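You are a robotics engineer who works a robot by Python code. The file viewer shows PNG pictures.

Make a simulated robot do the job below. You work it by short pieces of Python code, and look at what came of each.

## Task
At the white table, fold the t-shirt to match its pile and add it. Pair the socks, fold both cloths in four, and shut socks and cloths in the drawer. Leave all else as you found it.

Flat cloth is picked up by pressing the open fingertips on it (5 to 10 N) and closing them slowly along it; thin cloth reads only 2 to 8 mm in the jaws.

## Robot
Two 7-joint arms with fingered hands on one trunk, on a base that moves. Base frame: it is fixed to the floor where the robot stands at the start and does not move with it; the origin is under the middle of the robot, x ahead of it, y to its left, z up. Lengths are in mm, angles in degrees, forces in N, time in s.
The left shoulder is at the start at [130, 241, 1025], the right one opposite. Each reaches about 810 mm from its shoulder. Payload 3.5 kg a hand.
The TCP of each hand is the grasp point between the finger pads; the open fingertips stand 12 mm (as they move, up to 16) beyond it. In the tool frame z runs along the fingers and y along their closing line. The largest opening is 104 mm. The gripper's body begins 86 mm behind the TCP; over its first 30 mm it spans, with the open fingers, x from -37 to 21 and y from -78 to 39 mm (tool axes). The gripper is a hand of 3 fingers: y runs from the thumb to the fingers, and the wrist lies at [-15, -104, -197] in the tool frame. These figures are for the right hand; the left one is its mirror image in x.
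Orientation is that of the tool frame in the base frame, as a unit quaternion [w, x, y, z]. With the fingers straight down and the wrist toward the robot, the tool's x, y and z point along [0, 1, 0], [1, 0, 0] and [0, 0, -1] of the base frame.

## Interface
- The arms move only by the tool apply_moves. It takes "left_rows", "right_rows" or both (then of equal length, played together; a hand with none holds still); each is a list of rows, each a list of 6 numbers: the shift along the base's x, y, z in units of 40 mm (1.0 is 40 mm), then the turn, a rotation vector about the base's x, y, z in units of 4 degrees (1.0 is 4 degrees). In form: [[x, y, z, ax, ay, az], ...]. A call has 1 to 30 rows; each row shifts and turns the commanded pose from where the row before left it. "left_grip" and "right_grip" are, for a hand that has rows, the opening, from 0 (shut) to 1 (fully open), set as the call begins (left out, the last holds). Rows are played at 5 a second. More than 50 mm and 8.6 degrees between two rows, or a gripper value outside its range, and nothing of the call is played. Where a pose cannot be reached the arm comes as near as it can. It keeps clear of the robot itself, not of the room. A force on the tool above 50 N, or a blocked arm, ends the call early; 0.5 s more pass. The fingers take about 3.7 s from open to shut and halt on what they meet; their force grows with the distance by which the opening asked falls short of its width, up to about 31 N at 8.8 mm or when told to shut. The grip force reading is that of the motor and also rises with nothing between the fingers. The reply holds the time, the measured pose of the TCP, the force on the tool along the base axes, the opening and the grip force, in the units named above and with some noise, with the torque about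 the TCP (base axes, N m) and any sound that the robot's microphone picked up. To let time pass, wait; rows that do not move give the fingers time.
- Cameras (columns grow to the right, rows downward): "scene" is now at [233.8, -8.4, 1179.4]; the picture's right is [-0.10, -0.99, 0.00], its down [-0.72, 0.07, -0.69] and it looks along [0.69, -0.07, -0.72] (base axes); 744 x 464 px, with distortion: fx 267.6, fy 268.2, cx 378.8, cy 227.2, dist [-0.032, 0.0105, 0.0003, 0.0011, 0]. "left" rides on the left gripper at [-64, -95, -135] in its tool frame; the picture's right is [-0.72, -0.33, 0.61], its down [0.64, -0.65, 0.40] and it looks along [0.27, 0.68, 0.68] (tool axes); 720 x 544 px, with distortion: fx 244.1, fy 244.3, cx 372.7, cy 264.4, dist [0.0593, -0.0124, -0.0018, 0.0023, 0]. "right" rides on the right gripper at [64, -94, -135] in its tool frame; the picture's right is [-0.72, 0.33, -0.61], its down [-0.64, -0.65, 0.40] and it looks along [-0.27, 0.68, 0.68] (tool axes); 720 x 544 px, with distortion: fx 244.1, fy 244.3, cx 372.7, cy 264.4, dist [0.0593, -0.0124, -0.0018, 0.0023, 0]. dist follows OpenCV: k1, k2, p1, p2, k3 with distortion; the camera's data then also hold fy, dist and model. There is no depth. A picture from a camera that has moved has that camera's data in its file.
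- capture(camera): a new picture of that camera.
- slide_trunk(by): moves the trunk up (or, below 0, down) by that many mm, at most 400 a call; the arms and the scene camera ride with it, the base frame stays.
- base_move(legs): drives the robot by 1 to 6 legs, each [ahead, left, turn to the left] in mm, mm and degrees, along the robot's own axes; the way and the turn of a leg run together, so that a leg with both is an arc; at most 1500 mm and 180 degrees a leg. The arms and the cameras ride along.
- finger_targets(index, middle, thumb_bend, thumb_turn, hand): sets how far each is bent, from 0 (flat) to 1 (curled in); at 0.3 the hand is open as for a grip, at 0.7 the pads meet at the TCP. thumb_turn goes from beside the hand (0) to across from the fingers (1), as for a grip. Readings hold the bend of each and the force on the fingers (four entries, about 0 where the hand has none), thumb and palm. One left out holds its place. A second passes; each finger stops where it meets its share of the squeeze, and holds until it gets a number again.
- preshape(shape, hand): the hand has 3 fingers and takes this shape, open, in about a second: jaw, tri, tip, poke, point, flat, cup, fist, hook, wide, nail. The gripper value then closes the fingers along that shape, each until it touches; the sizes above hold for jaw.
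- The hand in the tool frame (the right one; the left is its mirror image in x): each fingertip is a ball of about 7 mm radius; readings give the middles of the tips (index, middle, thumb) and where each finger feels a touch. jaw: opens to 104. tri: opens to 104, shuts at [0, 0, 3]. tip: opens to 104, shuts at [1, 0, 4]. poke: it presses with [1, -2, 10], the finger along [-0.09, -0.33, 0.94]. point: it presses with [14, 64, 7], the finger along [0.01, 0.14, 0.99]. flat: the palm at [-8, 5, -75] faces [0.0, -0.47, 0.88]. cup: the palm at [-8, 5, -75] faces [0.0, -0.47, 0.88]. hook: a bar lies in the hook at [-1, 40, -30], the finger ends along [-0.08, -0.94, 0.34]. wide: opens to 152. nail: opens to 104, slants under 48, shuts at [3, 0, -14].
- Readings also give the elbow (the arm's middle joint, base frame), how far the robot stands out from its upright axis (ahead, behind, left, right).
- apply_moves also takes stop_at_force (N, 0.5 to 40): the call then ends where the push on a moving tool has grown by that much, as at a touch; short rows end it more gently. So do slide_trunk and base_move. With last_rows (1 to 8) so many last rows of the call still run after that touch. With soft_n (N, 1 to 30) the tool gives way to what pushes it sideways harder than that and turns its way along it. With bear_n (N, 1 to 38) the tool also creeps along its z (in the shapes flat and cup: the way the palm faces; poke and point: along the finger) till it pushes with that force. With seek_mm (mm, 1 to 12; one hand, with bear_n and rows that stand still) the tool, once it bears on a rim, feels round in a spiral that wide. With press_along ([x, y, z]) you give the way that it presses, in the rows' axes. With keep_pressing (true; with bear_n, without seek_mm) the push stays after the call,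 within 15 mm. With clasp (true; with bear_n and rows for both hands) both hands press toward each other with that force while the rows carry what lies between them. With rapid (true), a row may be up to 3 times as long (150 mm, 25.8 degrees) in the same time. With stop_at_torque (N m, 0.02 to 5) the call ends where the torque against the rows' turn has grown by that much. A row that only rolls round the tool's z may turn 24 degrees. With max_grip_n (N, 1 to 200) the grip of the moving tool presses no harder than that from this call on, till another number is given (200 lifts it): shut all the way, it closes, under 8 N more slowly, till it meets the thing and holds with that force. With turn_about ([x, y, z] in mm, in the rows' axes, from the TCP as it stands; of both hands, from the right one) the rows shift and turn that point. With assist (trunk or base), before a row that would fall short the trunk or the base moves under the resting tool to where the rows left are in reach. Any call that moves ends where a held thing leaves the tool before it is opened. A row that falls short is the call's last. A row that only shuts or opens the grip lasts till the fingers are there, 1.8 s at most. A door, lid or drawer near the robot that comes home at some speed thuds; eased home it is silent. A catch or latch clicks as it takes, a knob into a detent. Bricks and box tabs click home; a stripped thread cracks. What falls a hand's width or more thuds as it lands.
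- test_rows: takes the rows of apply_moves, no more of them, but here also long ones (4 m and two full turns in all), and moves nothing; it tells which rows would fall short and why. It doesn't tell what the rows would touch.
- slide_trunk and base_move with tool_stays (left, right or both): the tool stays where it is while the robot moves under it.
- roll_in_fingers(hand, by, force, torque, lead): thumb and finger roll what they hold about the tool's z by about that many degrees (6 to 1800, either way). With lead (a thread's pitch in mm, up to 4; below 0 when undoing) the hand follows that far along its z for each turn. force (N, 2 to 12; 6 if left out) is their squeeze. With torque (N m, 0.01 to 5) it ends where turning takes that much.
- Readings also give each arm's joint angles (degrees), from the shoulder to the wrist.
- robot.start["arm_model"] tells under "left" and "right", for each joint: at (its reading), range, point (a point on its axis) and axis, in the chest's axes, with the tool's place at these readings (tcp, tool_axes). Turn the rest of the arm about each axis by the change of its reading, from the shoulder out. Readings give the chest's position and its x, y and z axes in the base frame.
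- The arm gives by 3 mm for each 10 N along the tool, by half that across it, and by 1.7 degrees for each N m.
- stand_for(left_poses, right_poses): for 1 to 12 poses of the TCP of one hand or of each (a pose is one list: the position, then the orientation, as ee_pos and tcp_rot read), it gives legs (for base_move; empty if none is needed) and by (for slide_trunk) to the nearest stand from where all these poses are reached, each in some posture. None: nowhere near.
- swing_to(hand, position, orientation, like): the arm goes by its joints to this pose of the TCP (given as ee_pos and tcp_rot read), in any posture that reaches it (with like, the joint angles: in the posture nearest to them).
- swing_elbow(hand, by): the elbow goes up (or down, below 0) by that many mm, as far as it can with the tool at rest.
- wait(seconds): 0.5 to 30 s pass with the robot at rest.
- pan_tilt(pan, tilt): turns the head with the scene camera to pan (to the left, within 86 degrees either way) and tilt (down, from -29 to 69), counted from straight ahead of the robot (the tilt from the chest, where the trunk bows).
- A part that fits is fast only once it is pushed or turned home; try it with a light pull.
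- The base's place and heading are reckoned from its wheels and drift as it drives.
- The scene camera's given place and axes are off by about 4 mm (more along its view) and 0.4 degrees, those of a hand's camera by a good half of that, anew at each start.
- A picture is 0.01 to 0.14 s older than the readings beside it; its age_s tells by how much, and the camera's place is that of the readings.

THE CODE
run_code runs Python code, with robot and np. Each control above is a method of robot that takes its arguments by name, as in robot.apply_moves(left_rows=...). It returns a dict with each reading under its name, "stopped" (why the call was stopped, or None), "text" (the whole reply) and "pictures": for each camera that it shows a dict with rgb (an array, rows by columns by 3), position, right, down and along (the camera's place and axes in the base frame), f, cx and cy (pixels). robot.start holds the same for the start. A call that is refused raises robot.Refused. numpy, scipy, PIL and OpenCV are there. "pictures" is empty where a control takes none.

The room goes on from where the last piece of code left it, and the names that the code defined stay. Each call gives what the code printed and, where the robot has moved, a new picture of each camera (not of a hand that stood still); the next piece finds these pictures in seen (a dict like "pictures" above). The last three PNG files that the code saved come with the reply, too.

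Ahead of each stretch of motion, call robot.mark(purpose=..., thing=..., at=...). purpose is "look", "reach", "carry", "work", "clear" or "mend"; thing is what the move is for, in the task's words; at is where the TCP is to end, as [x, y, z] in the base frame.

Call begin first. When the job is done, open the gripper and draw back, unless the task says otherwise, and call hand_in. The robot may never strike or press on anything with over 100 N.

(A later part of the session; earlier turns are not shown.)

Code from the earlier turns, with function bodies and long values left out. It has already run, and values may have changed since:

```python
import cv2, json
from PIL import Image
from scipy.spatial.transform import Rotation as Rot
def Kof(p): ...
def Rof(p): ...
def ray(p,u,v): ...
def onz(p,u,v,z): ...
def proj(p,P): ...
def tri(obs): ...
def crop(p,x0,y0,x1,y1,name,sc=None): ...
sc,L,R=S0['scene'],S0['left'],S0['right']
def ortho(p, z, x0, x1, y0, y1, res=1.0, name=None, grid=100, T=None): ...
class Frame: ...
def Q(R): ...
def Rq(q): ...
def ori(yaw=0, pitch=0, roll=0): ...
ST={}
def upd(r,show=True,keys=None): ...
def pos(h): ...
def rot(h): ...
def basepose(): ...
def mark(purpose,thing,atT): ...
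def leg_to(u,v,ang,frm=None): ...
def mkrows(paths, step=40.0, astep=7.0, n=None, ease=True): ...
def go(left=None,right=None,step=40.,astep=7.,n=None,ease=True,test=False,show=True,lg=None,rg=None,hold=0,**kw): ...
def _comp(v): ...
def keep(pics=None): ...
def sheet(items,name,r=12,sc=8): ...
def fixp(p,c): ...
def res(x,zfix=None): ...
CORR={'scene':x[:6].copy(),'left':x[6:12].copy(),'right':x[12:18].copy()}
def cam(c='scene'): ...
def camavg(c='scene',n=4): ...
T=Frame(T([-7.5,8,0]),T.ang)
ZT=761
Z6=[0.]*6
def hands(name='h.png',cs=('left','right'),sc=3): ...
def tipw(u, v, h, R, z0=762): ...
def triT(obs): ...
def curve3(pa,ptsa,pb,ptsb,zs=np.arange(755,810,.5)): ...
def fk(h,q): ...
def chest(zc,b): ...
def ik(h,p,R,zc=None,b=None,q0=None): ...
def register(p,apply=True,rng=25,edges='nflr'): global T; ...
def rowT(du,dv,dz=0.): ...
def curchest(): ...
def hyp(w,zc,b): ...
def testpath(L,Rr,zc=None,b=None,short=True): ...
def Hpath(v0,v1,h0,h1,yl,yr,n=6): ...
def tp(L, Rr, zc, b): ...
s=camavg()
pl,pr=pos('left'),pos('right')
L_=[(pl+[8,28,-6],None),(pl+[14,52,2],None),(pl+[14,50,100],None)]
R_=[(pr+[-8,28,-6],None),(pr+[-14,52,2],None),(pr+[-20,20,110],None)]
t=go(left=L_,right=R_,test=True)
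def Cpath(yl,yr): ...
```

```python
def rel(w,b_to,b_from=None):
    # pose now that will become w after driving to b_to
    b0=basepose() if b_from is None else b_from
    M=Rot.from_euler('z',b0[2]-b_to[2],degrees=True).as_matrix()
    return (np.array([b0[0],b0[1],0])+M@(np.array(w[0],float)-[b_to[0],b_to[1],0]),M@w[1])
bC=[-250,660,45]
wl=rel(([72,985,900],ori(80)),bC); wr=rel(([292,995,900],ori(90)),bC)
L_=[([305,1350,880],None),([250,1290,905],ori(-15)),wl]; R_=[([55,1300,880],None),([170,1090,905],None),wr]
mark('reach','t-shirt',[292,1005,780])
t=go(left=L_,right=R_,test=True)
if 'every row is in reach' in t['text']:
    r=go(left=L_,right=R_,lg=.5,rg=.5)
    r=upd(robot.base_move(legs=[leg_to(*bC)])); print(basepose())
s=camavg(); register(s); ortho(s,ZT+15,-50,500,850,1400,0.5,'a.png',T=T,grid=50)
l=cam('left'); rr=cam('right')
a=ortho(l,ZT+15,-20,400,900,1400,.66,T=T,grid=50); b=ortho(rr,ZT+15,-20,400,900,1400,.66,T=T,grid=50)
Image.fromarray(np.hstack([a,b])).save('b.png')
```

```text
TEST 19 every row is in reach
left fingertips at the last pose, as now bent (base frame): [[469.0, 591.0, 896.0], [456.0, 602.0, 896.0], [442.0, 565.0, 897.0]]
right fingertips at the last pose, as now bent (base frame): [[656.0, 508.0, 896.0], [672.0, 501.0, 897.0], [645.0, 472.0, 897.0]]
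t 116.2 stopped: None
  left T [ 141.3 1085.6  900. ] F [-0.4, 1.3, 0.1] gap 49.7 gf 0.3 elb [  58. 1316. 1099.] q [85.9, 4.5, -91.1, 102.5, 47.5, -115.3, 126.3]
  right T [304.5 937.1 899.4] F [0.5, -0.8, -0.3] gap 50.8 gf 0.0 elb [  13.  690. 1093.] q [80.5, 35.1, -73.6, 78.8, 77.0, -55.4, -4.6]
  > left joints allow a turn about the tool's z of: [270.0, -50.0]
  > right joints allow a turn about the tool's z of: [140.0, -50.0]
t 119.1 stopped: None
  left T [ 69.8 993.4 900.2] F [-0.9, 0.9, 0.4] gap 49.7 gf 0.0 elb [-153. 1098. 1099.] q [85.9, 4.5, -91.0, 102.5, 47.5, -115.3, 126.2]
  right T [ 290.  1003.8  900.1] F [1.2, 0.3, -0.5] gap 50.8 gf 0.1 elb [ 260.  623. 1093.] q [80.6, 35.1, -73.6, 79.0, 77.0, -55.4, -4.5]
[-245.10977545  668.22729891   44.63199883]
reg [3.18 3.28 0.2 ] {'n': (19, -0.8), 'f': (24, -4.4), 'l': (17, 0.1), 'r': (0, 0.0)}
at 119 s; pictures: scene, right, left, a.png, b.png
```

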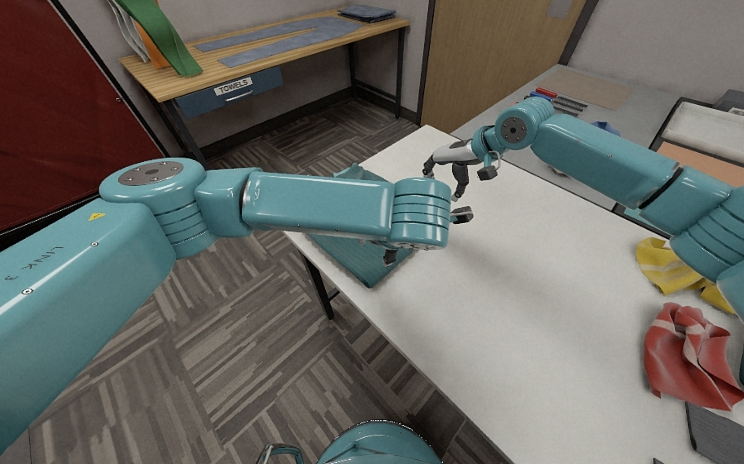

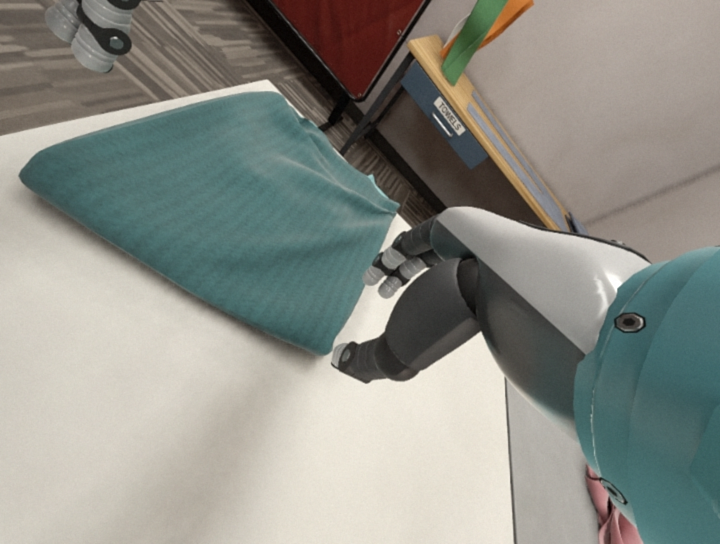

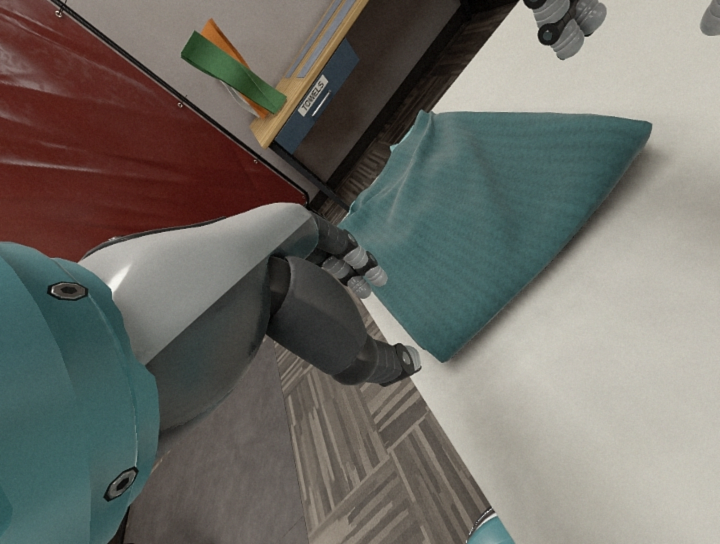

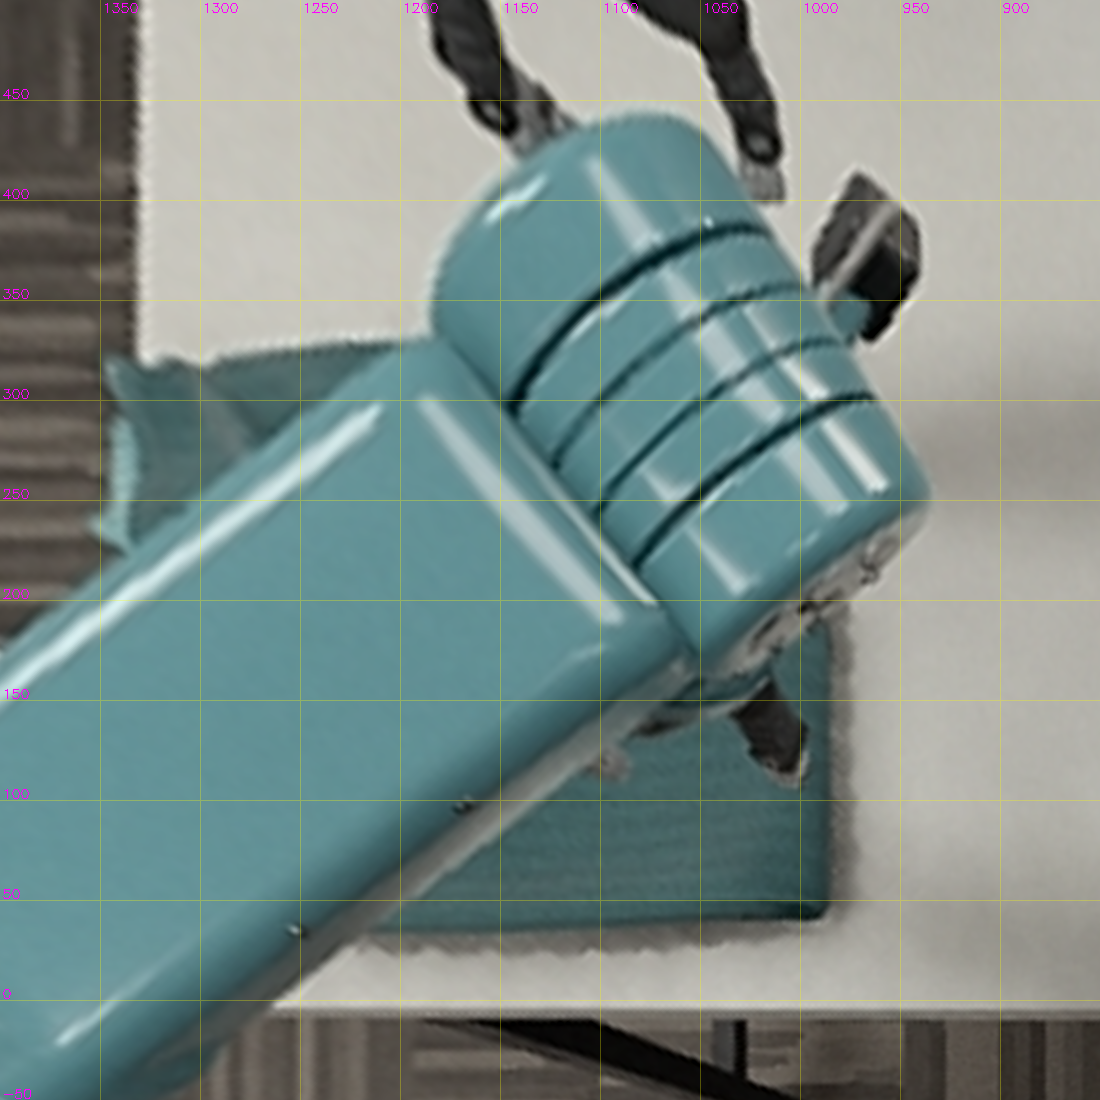

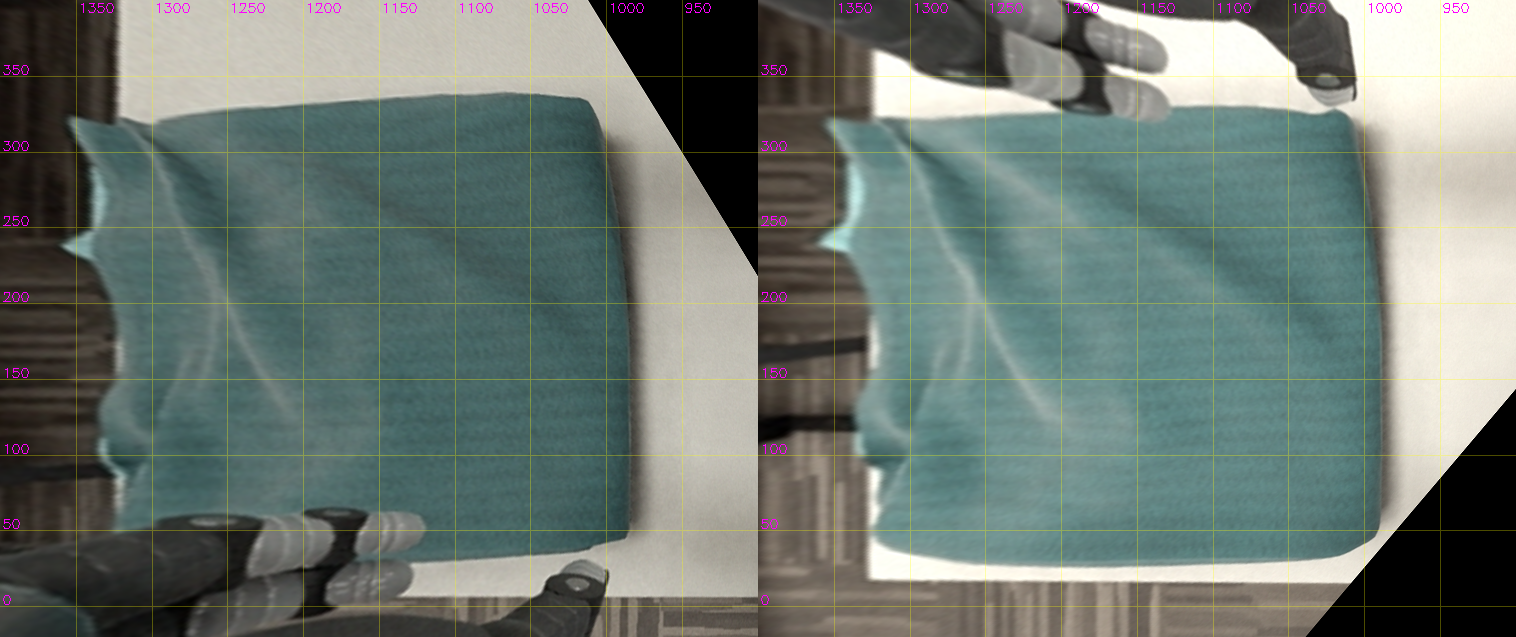

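```python
L_=[([72,989,783],ori(80))]; R_=[([294,1016,783],ori(90))]
mark('reach','t-shirt',R_[0][0])
t=go(left=L_,right=R_,test=True)
if 'every row is in reach' in t['text']:
    go(left=L_,right=R_,step=25,lg=.37,rg=.42)
    upd(robot.apply_moves(left_rows=[Z6]*5,right_rows=[Z6]*5,bear_n=6))
    mark('work','t-shirt',R_[0][0])
    r=upd(robot.apply_moves(left_rows=[Z6]*10,right_rows=[Z6]*10,bear_n=6,left_grip=0,right_grip=0,max_grip_n=22))
    print(r['left_fingertips'],r['right_fingertips'])
    pl,pr=pos('left'),pos('right')
    r=go(left=[(pl+[0,4,30],None),(pl+[0,20,70],None)],right=[(pr+[0,2,30],None),(pr+[0,10,70],None)],step=18)
    print(r['left_fingertips'],r['right_fingertips'])
    hands()
```

```text
TEST 4 every row is in reach
left fingertips at the last pose, as now bent (base frame): [[419.0, 505.0, 779.0], [402.0, 502.0, 779.0], [422.0, 437.0, 780.0]]
right fingertips at the last pose, as now bent (base frame): [[605.0, 594.0, 779.0], [621.0, 599.0, 779.0], [631.0, 532.0, 780.0]]
t 120.8 stopped: None
  left T [ 72.  989.2 783.5] F [-1.4, 0.7, 1.6] gap 37.4 gf 0.0 elb [-152. 1076. 1063.] q [80.1, 1.4, -106.1, 91.2, 42.1, -99.5, 131.9]
  right T [ 293.8 1015.8  783.4] F [0.9, -0.3, 1.0] gap 43.6 gf 0.1 elb [ 227.  650. 1041.] q [70.6, 26.3, -74.5, 61.1, 77.0, -43.6, -16.7]
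  > left joints allow a turn about the tool's z of: [110.0, -70.0]
  > right joints allow a turn about the tool's z of: [110.0, -30.0]
t 122.2 stopped: None
  left T [ 71.9 989.6 780.7] F [-1.2, 0.8, 3.4] gap 38.5 gf 0.1 elb [-152. 1076. 1061.] q [79.8, 1.3, -106.4, 90.8, 41.7, -99.3, 132.0]
  right T [ 293.8 1016.5  779.7] F [0.5, -0.3, 4.7] gap 44.3 gf 0.1 elb [ 226.  651. 1039.] q [70.2, 26.0, -74.4, 60.5, 77.0, -43.0, -17.3]
  > left_mean force: [-1.15, 0.77, 2.78]
  > right_mean force: [0.99, -0.49, 2.49]
  > left joints allow a turn about the tool's z of: [110.0, -80.0]
  > right joints allow a turn about the tool's z of: [110.0, -30.0]
t 126.0 stopped: None
  left T [ 72.2 988.1 779.2] F [0.1, -0.1, 6.4] gap 0.0 gf 21.9 elb [-152. 1076. 1060.] q [79.5, 1.2, -106.2, 90.5, 41.7, -99.1, 131.7]
  right T [ 293.3 1016.7  779.6] F [-0.3, -0.9, 5.5] gap 1.4 gf 21.8 elb [ 226.  652. 1039.] q [70.2, 25.8, -74.3, 60.2, 77.1, -43.2, -17.3]
  > left_mean force: [-0.31, 0.57, 5.37]
  > right_mean force: [-0.18, -0.07, 6.16]
  > left joints allow a turn about the tool's z of: [110.0, -80.0]
  > right joints allow a turn about the tool's z of: [110.0, -30.0]
[[-5.9, 0.6, 3.1], [9.6, 4.0, 2.9], [2.9, -1.8, 2.6]] [[6.6, 3.9, 3.4], [-10.6, 6.1, 2.9], [1.3, -12.2, 3.6]]
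t 127.4 stopped: None
  left T [  71.9 1009.1  846.5] F [-1.3, 0.8, 0.0] gap 0.0 gf 21.9 elb [-159. 1100. 1098.] q [86.3, 5.6, -100.6, 97.7, 47.3, -104.1, 128.6]
  right T [ 293.8 1025.6  846.6] F [1.0, 0.5, -1.1] gap 0.4 gf 22.2 elb [ 238.  651. 1068.] q [75.9, 27.7, -72.9, 66.4, 76.0, -50.6, -11.5]
  > left joints allow a turn about the tool's z of: [100.0, -60.0]
  > right joints allow a turn about the tool's z of: [120.0, -30.0]
[[-5.2, 1.1, 2.9], [10.9, 3.5, 2.7], [4.5, -2.2, 2.5]] [[6.6, 3.9, 3.4], [-11.4, 6.6, 3.1], [0.8, -13.8, 2.6]]
at 127 s; pictures: scene, right, left, h.png
```

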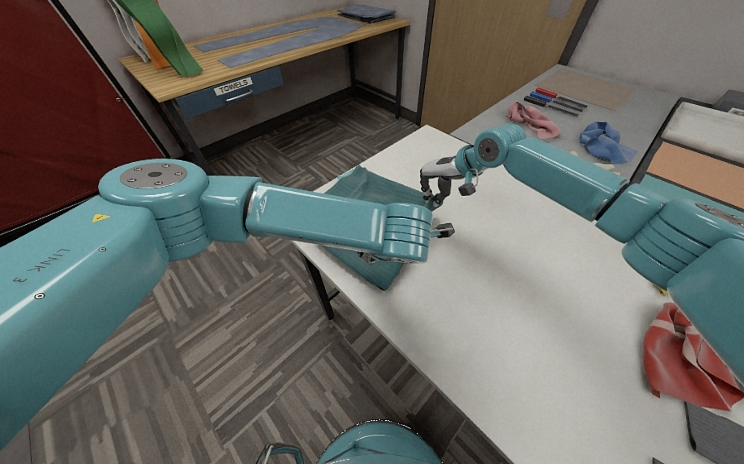

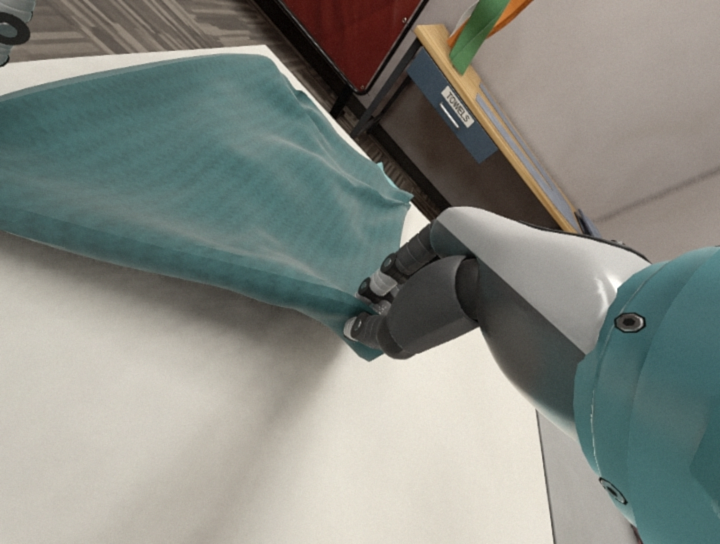

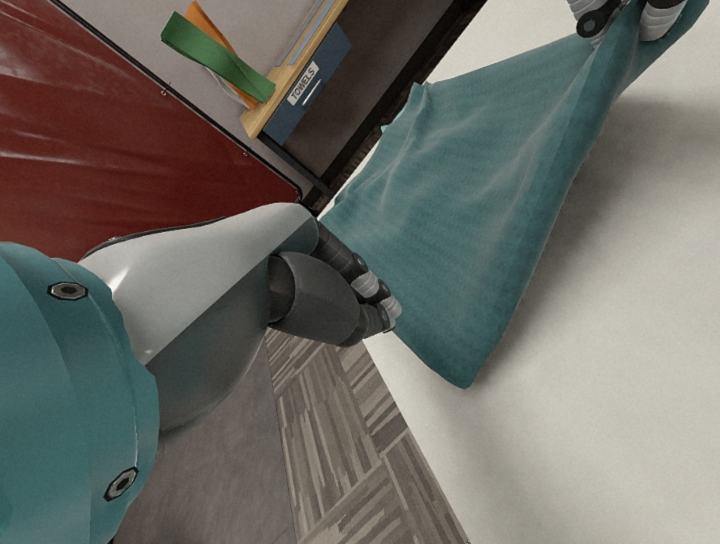

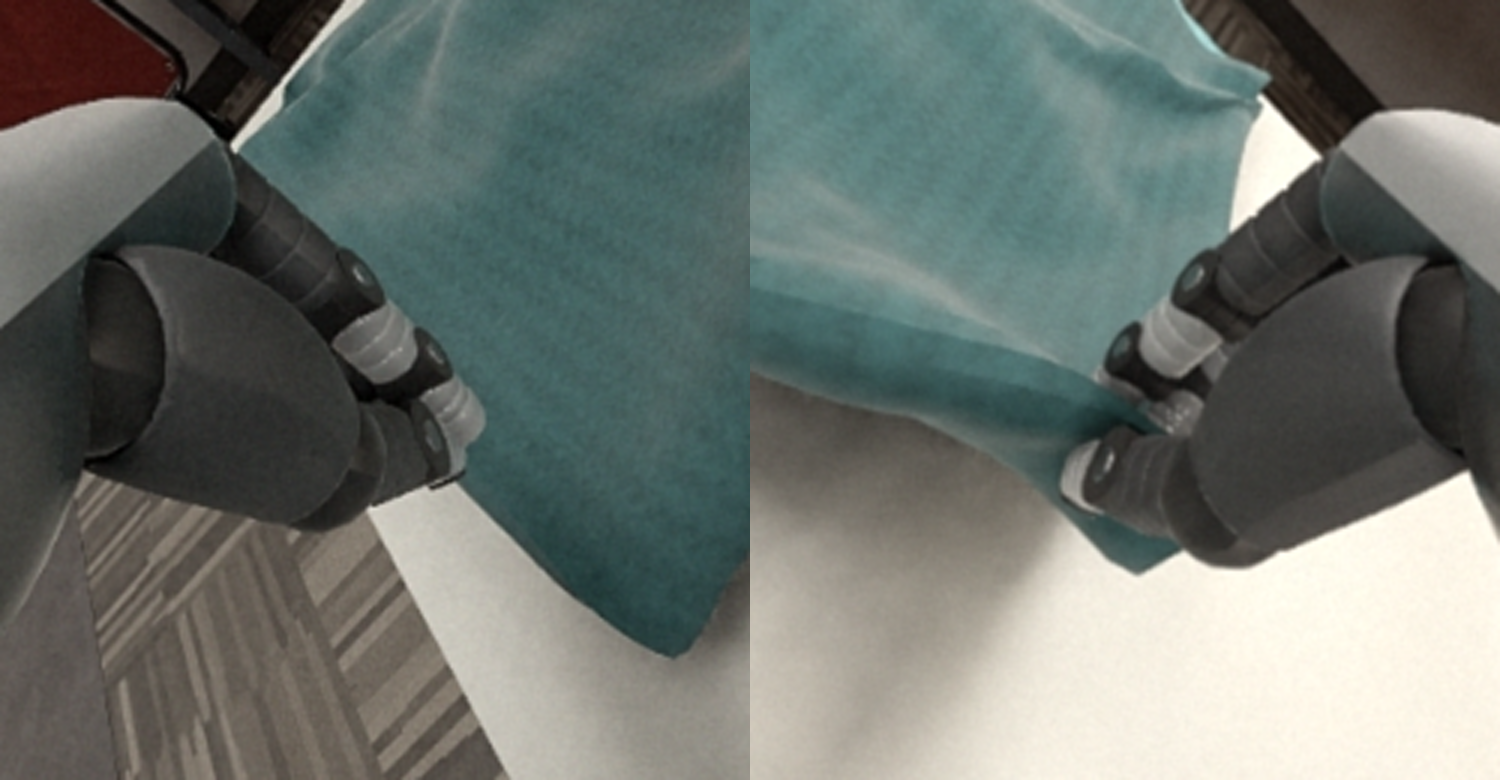

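```python
pl,pr=pos('left'),pos('right')
mark('mend','t-shirt',[72,1000,780])
r=go(left=[([72,1000,822],ori(80))],right=[([293,1012,790],ori(90))],step=15,lg=.45,hold=3)
l=camavg('left'); rr=cam('right')
a=ortho(l,ZT+10,-20,400,900,1400,.66,T=T,grid=50); b=ortho(rr,ZT+10,-20,400,900,1400,.66,T=T,grid=50)
Image.fromarray(np.hstack([a,b])).save('b.png')
```

```text
t 129.2 stopped: None
  left T [  72.3 1000.1  822.2] F [-1.5, 0.5, 0.6] gap 46.4 gf 0.0 elb [-156. 1090. 1083.] q [83.5, 3.9, -102.3, 95.3, 44.9, -102.8, 129.7]
  right T [ 292.6 1012.1  790.2] F [1.2, 0.7, 0.7] gap 0.0 gf 21.9 elb [ 229.  645. 1041.] q [70.0, 27.3, -72.7, 63.2, 75.6, -45.2, -16.3]
  > left_mean force: [-1.32, 0.52, 0.7]
  > right_mean force: [1.51, 0.37, 0.91]
  > left joints allow a turn about the tool's z of: [110.0, -70.0]
  > right joints allow a turn about the tool's z of: [120.0, -30.0]
at 129 s; pictures: scene, right, left, b.png
```

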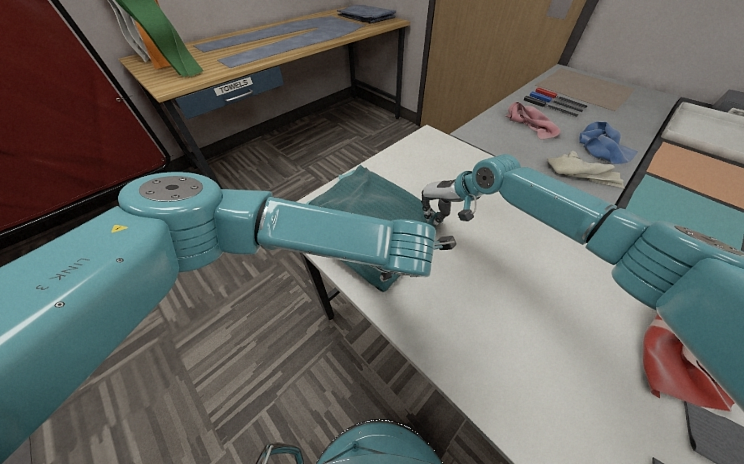

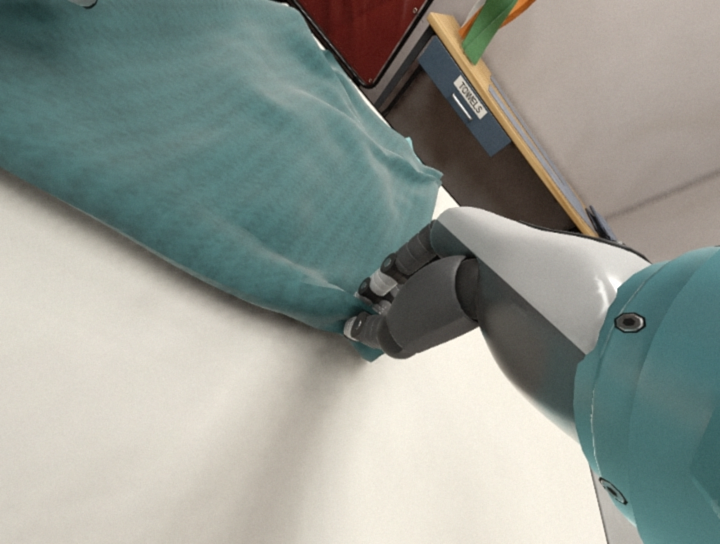

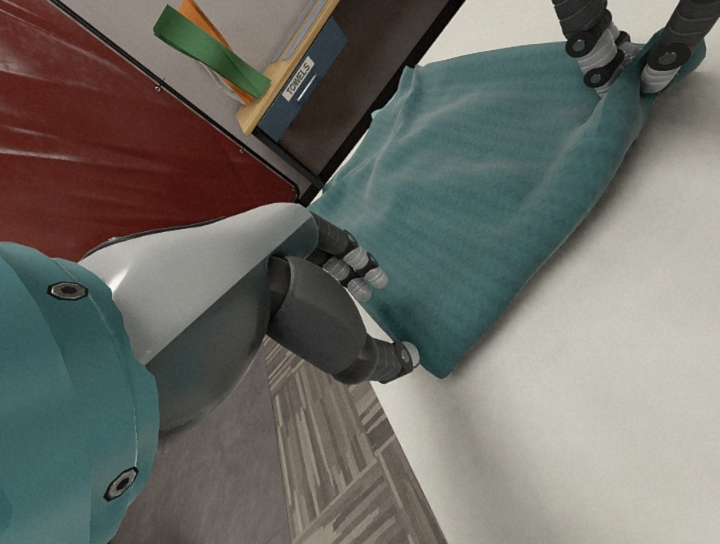

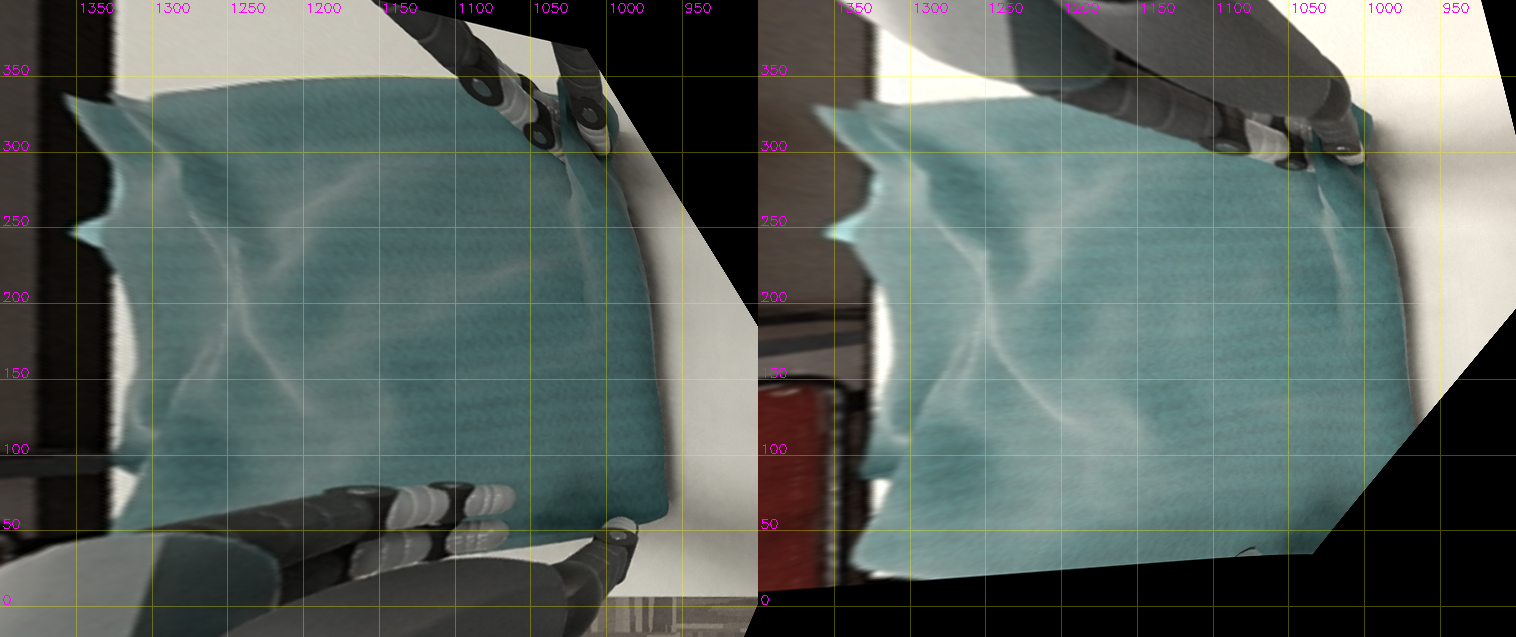

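```python
mark('mend','t-shirt',[84,984,780])
go(left=[([84,985,800],ori(82)),([84,985,782],ori(82))],step=18,show=False)
upd(robot.apply_moves(left_rows=[Z6]*5,bear_n=7))
r=upd(robot.apply_moves(left_rows=[Z6]*11,bear_n=7,left_grip=0,max_grip_n=22))
print(r['left_fingertips'],r['right_fingertips'])
pl,pr=pos('left'),pos('right')
r=go(left=[(pl+[0,4,25],None),([80,1008,840],None)],right=[(pr+[0,2,18],None),([295,1022,840],None)],step=18)
print(r['left_fingertips'],r['right_fingertips'])
hands()
```

```text
t 131.7 stopped: None
  left T [ 83.6 985.5 778.9] F [-2.1, 0.7, 6.9] gap 45.4 gf 0.2 elb [-143. 1063. 1059.] q [79.0, -1.6, -105.8, 86.0, 42.1, -99.6, 132.1]
  right T [ 292.4 1011.9  790.4] F [1.3, -0.1, 0.1] gap 0.0 gf 22.3 elb [ 229.  645. 1041.] q [70.0, 27.3, -72.7, 63.3, 75.6, -45.3, -16.2]
  > left_mean force: [-1.56, 0.93, 4.01]
  > right_mean force: [1.16, 0.01, 0.09]
  > left joints allow a turn about the tool's z of: [110.0, -70.0]
t 134.8 stopped: None
  left T [ 84.9 985.4 778.7] F [0.2, 2.0, 6.4] gap 4.7 gf 22.3 elb [-143. 1062. 1059.] q [79.0, -1.7, -105.6, 85.7, 42.1, -99.4, 131.8]
  right T [ 292.6 1012.   790.4] F [2.0, -0.4, -0.1] gap 0.0 gf 21.3 elb [ 229.  645. 1041.] q [70.1, 27.4, -72.7, 63.4, 75.6, -45.3, -16.1]
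  > left_mean force: [-0.94, 2.54, 6.72]
  > right_mean force: [1.68, -0.31, -0.2]
  > left joints allow a turn about the tool's z of: [110.0, -70.0]
[[-1.6, 8.0, 3.5], [12.1, 7.9, 2.7], [0.3, -11.2, 3.2]] [[6.6, 3.9, 3.4], [-11.4, 6.6, 3.1], [0.8, -13.8, 2.6]]
t 136.2 stopped: None
  left T [  78.5 1007.9  838. ] F [-0.8, 0.6, -0.1] gap 2.9 gf 22.2 elb [-153. 1091. 1088.] q [84.6, 3.7, -100.0, 94.2, 46.1, -104.8, 129.1]
  right T [ 295.4 1022.1  839.2] F [0.9, 0.0, -1.0] gap 0.0 gf 22.2 elb [ 239.  649. 1066.] q [75.6, 28.1, -73.6, 66.1, 77.1, -49.7, -12.9]
  > left joints allow a turn about the tool's z of: [100.0, -70.0]
  > right joints allow a turn about the tool's z of: [120.0, -30.0]
[[-7.3, 7.4, 4.0], [11.7, 8.5, 3.7], [-1.5, -11.6, 2.5]] [[6.6, 3.9, 3.4], [-11.4, 6.6, 3.1], [0.8, -13.8, 2.6]]
at 136 s; pictures: scene, right, left, h.png
```

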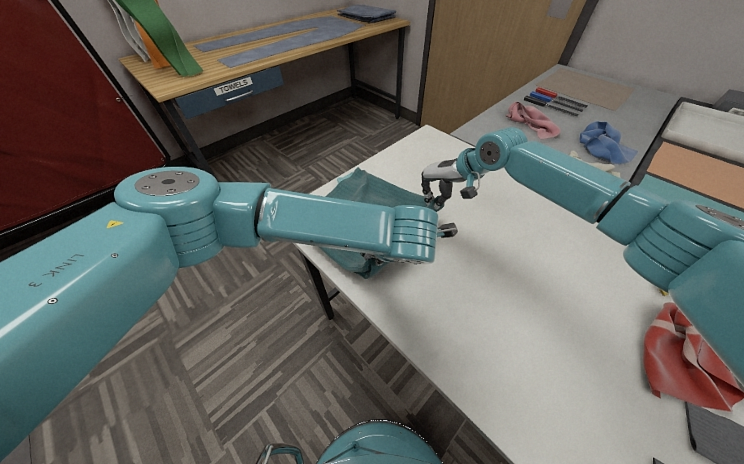

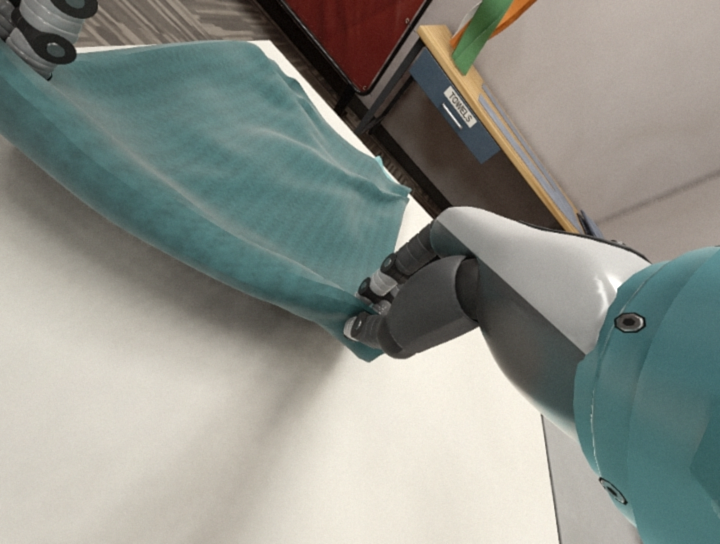

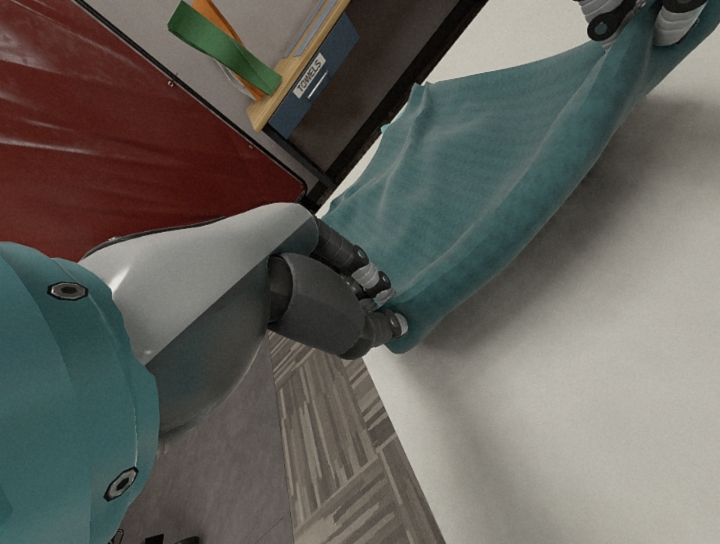

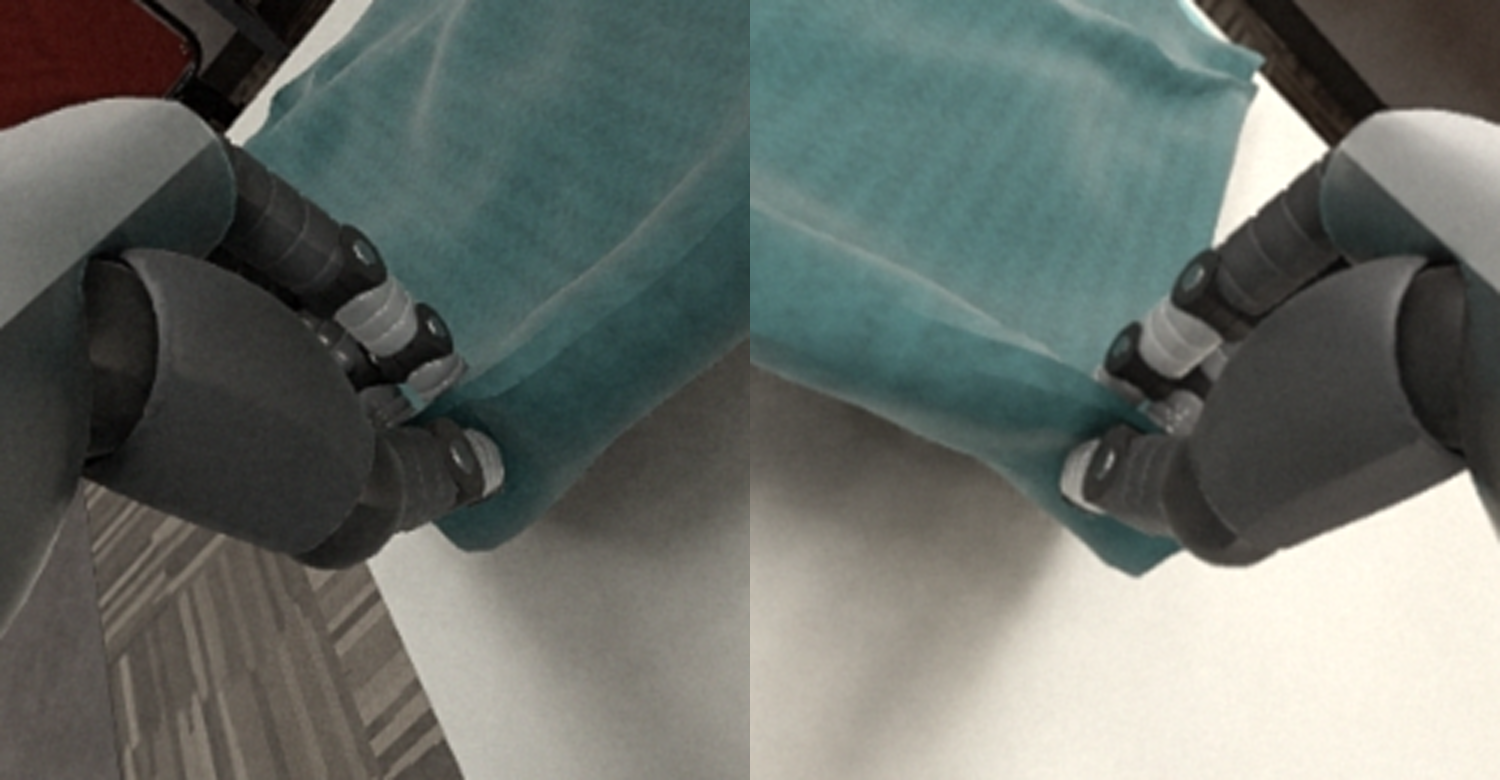

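```python
mark('carry','t-shirt',[520,375,815])
r=upd(robot.slide_trunk(by=400)); print(r['chest position'],r['chest axes'],r['left_fingertips'],r['right_fingertips'])
def rob(x,y,z,yaw=0,pitch=0,roll=0,b=None):
    b=basepose() if b is None else b
    return (np.array([b[0],b[1],0])+Rot.from_euler('z',b[2],degrees=True).apply([x,y,z]),ori(b[2]+yaw,pitch,roll))
d=np.linalg.norm(pos('left')-pos('right')); print(d)
def side(ang,cx,cy,z,yl,yr):
    e=np.array([-np.sin(np.radians(ang)),np.cos(np.radians(ang))])*d/2
    return rob(cx+e[0],cy+e[1],z,yl),rob(cx-e[0],cy-e[1],z,yr)
zz=pos('left')[2]
W=[side(32,530,-40,zz,24,30),side(16,505,-20,zz,9,15),side(0,480,0,zz,-6,0)]
L_=[w[0] for w in W]; R_=[w[1] for w in W]
go(left=L_,right=R_,test=True)
hands()
```

```text
t 141.9 stopped: None
  left T [  78.9 1007.3 1236.7] F [-1.0, 0.5, -0.6] gap 2.9 gf 21.8 elb [-210. 1002. 1396.] q [52.2, -1.1, -67.9, 80.6, 10.0, -109.6, 96.3]
  right T [ 295.4 1021.9 1238.6] F [0.8, 0.2, -1.4] gap 0.0 gf 22.4 elb [ 148.  691. 1460.] q [64.0, 8.1, -39.5, 33.4, 60.3, -59.2, -38.4]
[207.9, 66.4, 1572.3] [[0.4614, 0.8872, -0.0018], [-0.8872, 0.4614, 0.0001], [0.0009, 0.0015, 1.0]] [[-7.3, 7.4, 4.0], [11.7, 8.5, 3.7], [-1.5, -11.6, 2.5]] [[6.6, 3.9, 3.4], [-11.4, 6.6, 3.1], [0.8, -13.8, 2.6]]
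216.99423955487845
TEST 8 every row is in reach
left fingertips at the last pose, as now bent (base frame): [[349.0, 544.0, 1233.0], [334.0, 555.0, 1233.0], [335.0, 532.0, 1234.0]]
right fingertips at the last pose, as now bent (base frame): [[526.0, 447.0, 1233.0], [543.0, 441.0, 1234.0], [524.0, 428.0, 1235.0]]
at 142 s; pictures: scene, right, left, h.png
```

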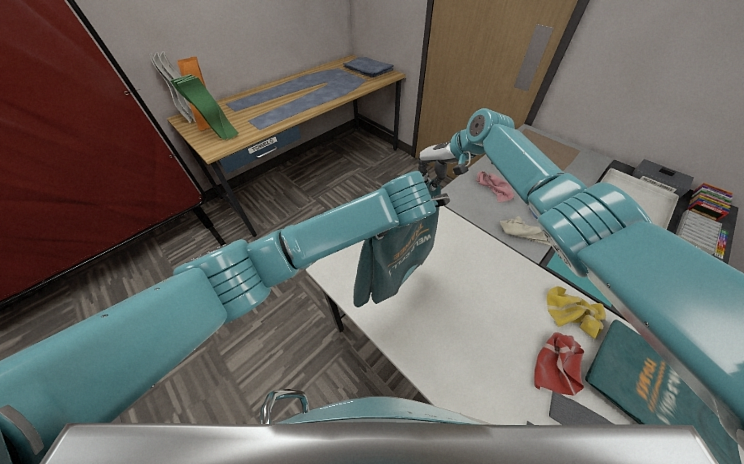

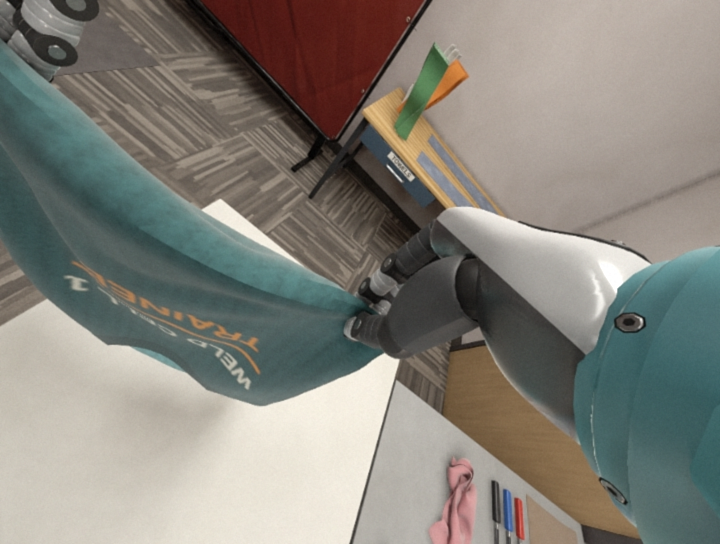

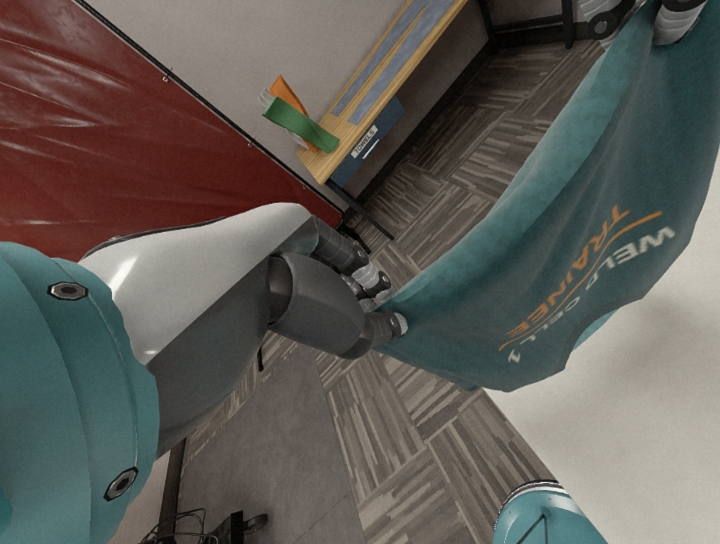

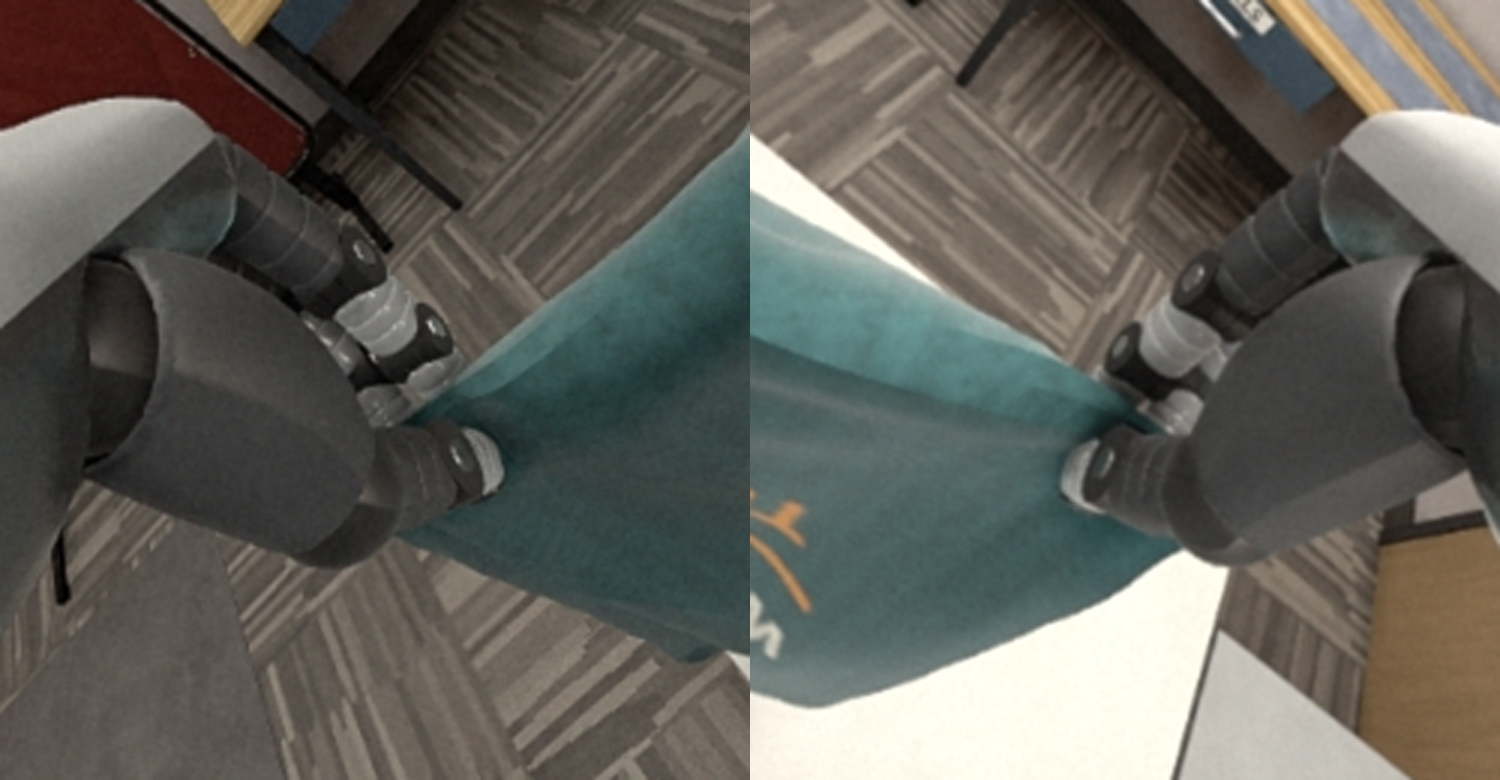

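```python
mark('carry','t-shirt',[520,375,815])
r=go(left=L_,right=R_,step=22,astep=4)
if not r['stopped']:
    wp=[[-335,250,62],[-335,-300,80],[20,-490,90],[518,-470,90]]
    b=basepose(); legs=[]
    for w in wp: legs.append(leg_to(*w,frm=b)); b=np.array(w,float)
    print(np.round(legs))
    r=upd(robot.base_move(legs=legs)); print(basepose())
s=camavg(); register(s,rng=35)
print(ST['left_fingertips'],ST['right_fingertips'])
```

```text
t 145.4 stopped: None
  left T [  18.8 1081.  1237.4] F [-0.4, -0.2, -0.9] gap 2.5 gf 22.5 elb [-342. 1101. 1410.] q [51.5, 30.7, -67.4, 104.6, 26.8, -78.3, 59.7]
  right T [ 170.4  925.1 1236.8] F [-0.4, 0.2, -0.4] gap 0.0 gf 21.9 elb [ 118.  578. 1342.] q [34.0, 19.7, -43.6, 105.1, 12.1, -89.5, 46.0]
  > left joints allow a turn about the tool's z of: [140.0, -130.0]
  > right joints allow a turn about the tool's z of: [60.0, -150.0]
[[-387. -181.   18.]
 [-522. -180.   18.]
 [-159. -371.   10.]
 [  20. -498.    0.]]
t 155.9 stopped: None
  left T [ 426.    21.6 1237.5] F [0.1, -0.3, -1.2] gap 2.2 gf 22.2 elb [ 155. -220. 1410.] q [51.5, 30.7, -67.4, 104.6, 26.8, -78.4, 59.7]
  right T [ 642.9   19.7 1237.1] F [0.2, -0.6, -0.8] gap 0.0 gf 22.3 elb [ 850. -263. 1341.] q [33.9, 19.7, -43.7, 105.2, 11.8, -89.3, 46.1]
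[ 526.02129107 -460.87968087   89.83162843]
reg [-11.45   6.33  -0.19] {'n': (33, -1.0), 'f': (34, -1.6), 'l': (33, 0.6), 'r': (28, 9.2)}
[[-7.3, 7.4, 4.0], [11.1, 8.2, 3.9], [-1.9, -9.8, 2.7]] [[7.3, 2.8, 4.5], [-10.8, 4.8, 2.2], [1.4, -12.8, 3.4]]
at 156 s; pictures: scene, right, left
```

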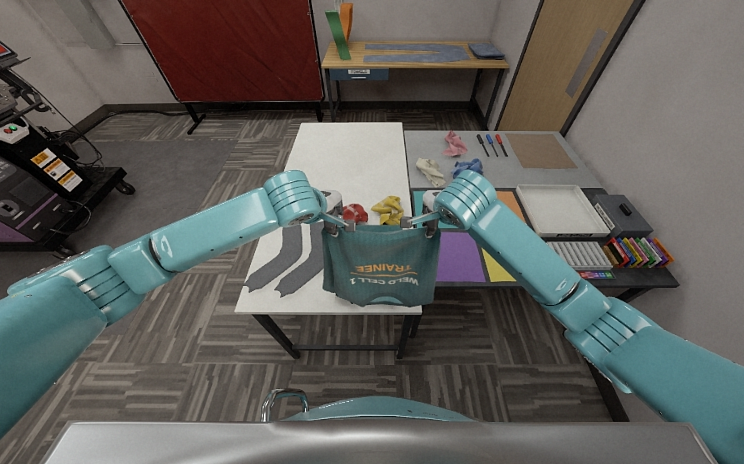

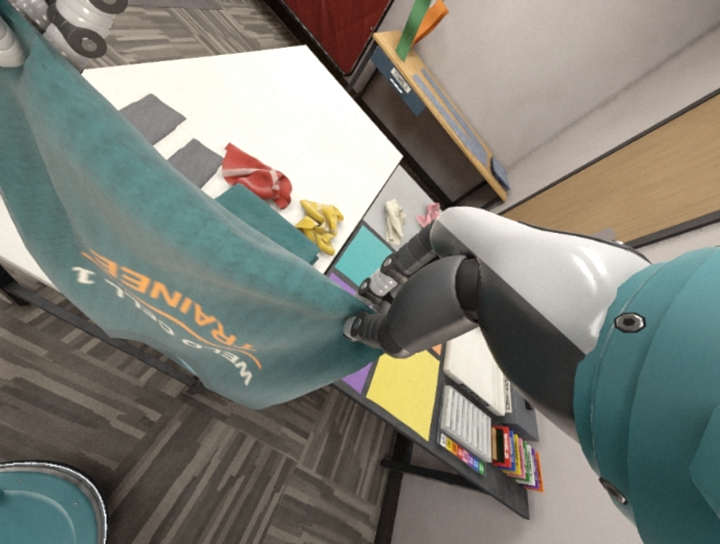

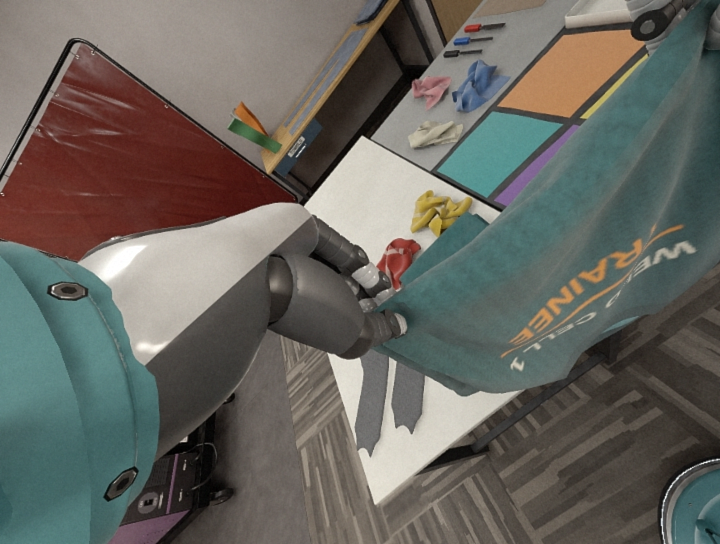

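```python
l=camavg('left'); rr=camavg('right')
ims=[ortho(p,ZT,-50,760,-100,650,1.5,T=T,grid=50) for p in(s,l,rr)]
Image.fromarray(np.hstack(ims)).save('a.png')
crop(s,300,200,460,325,'b.png',8)
a=cv2.resize(l['rgb'][260:420,420:720],None,fx=3,fy=3,interpolation=cv2.INTER_CUBIC); b_=cv2.resize(rr['rgb'][260:420,0:300],None,fx=3,fy=3,interpolation=cv2.INTER_CUBIC)
Image.fromarray(np.vstack([a,b_])).save('c.png')
print(pos('left'),pos('right'),basepose())
```

```text
[ 439.66431001   15.54060526 1237.5       ] [ 656.63859314   14.37421767 1237.1       ] [ 541.34697115 -466.56114378   90.02618883]
at 157 s; pictures: a.png, b.png, c.png
```

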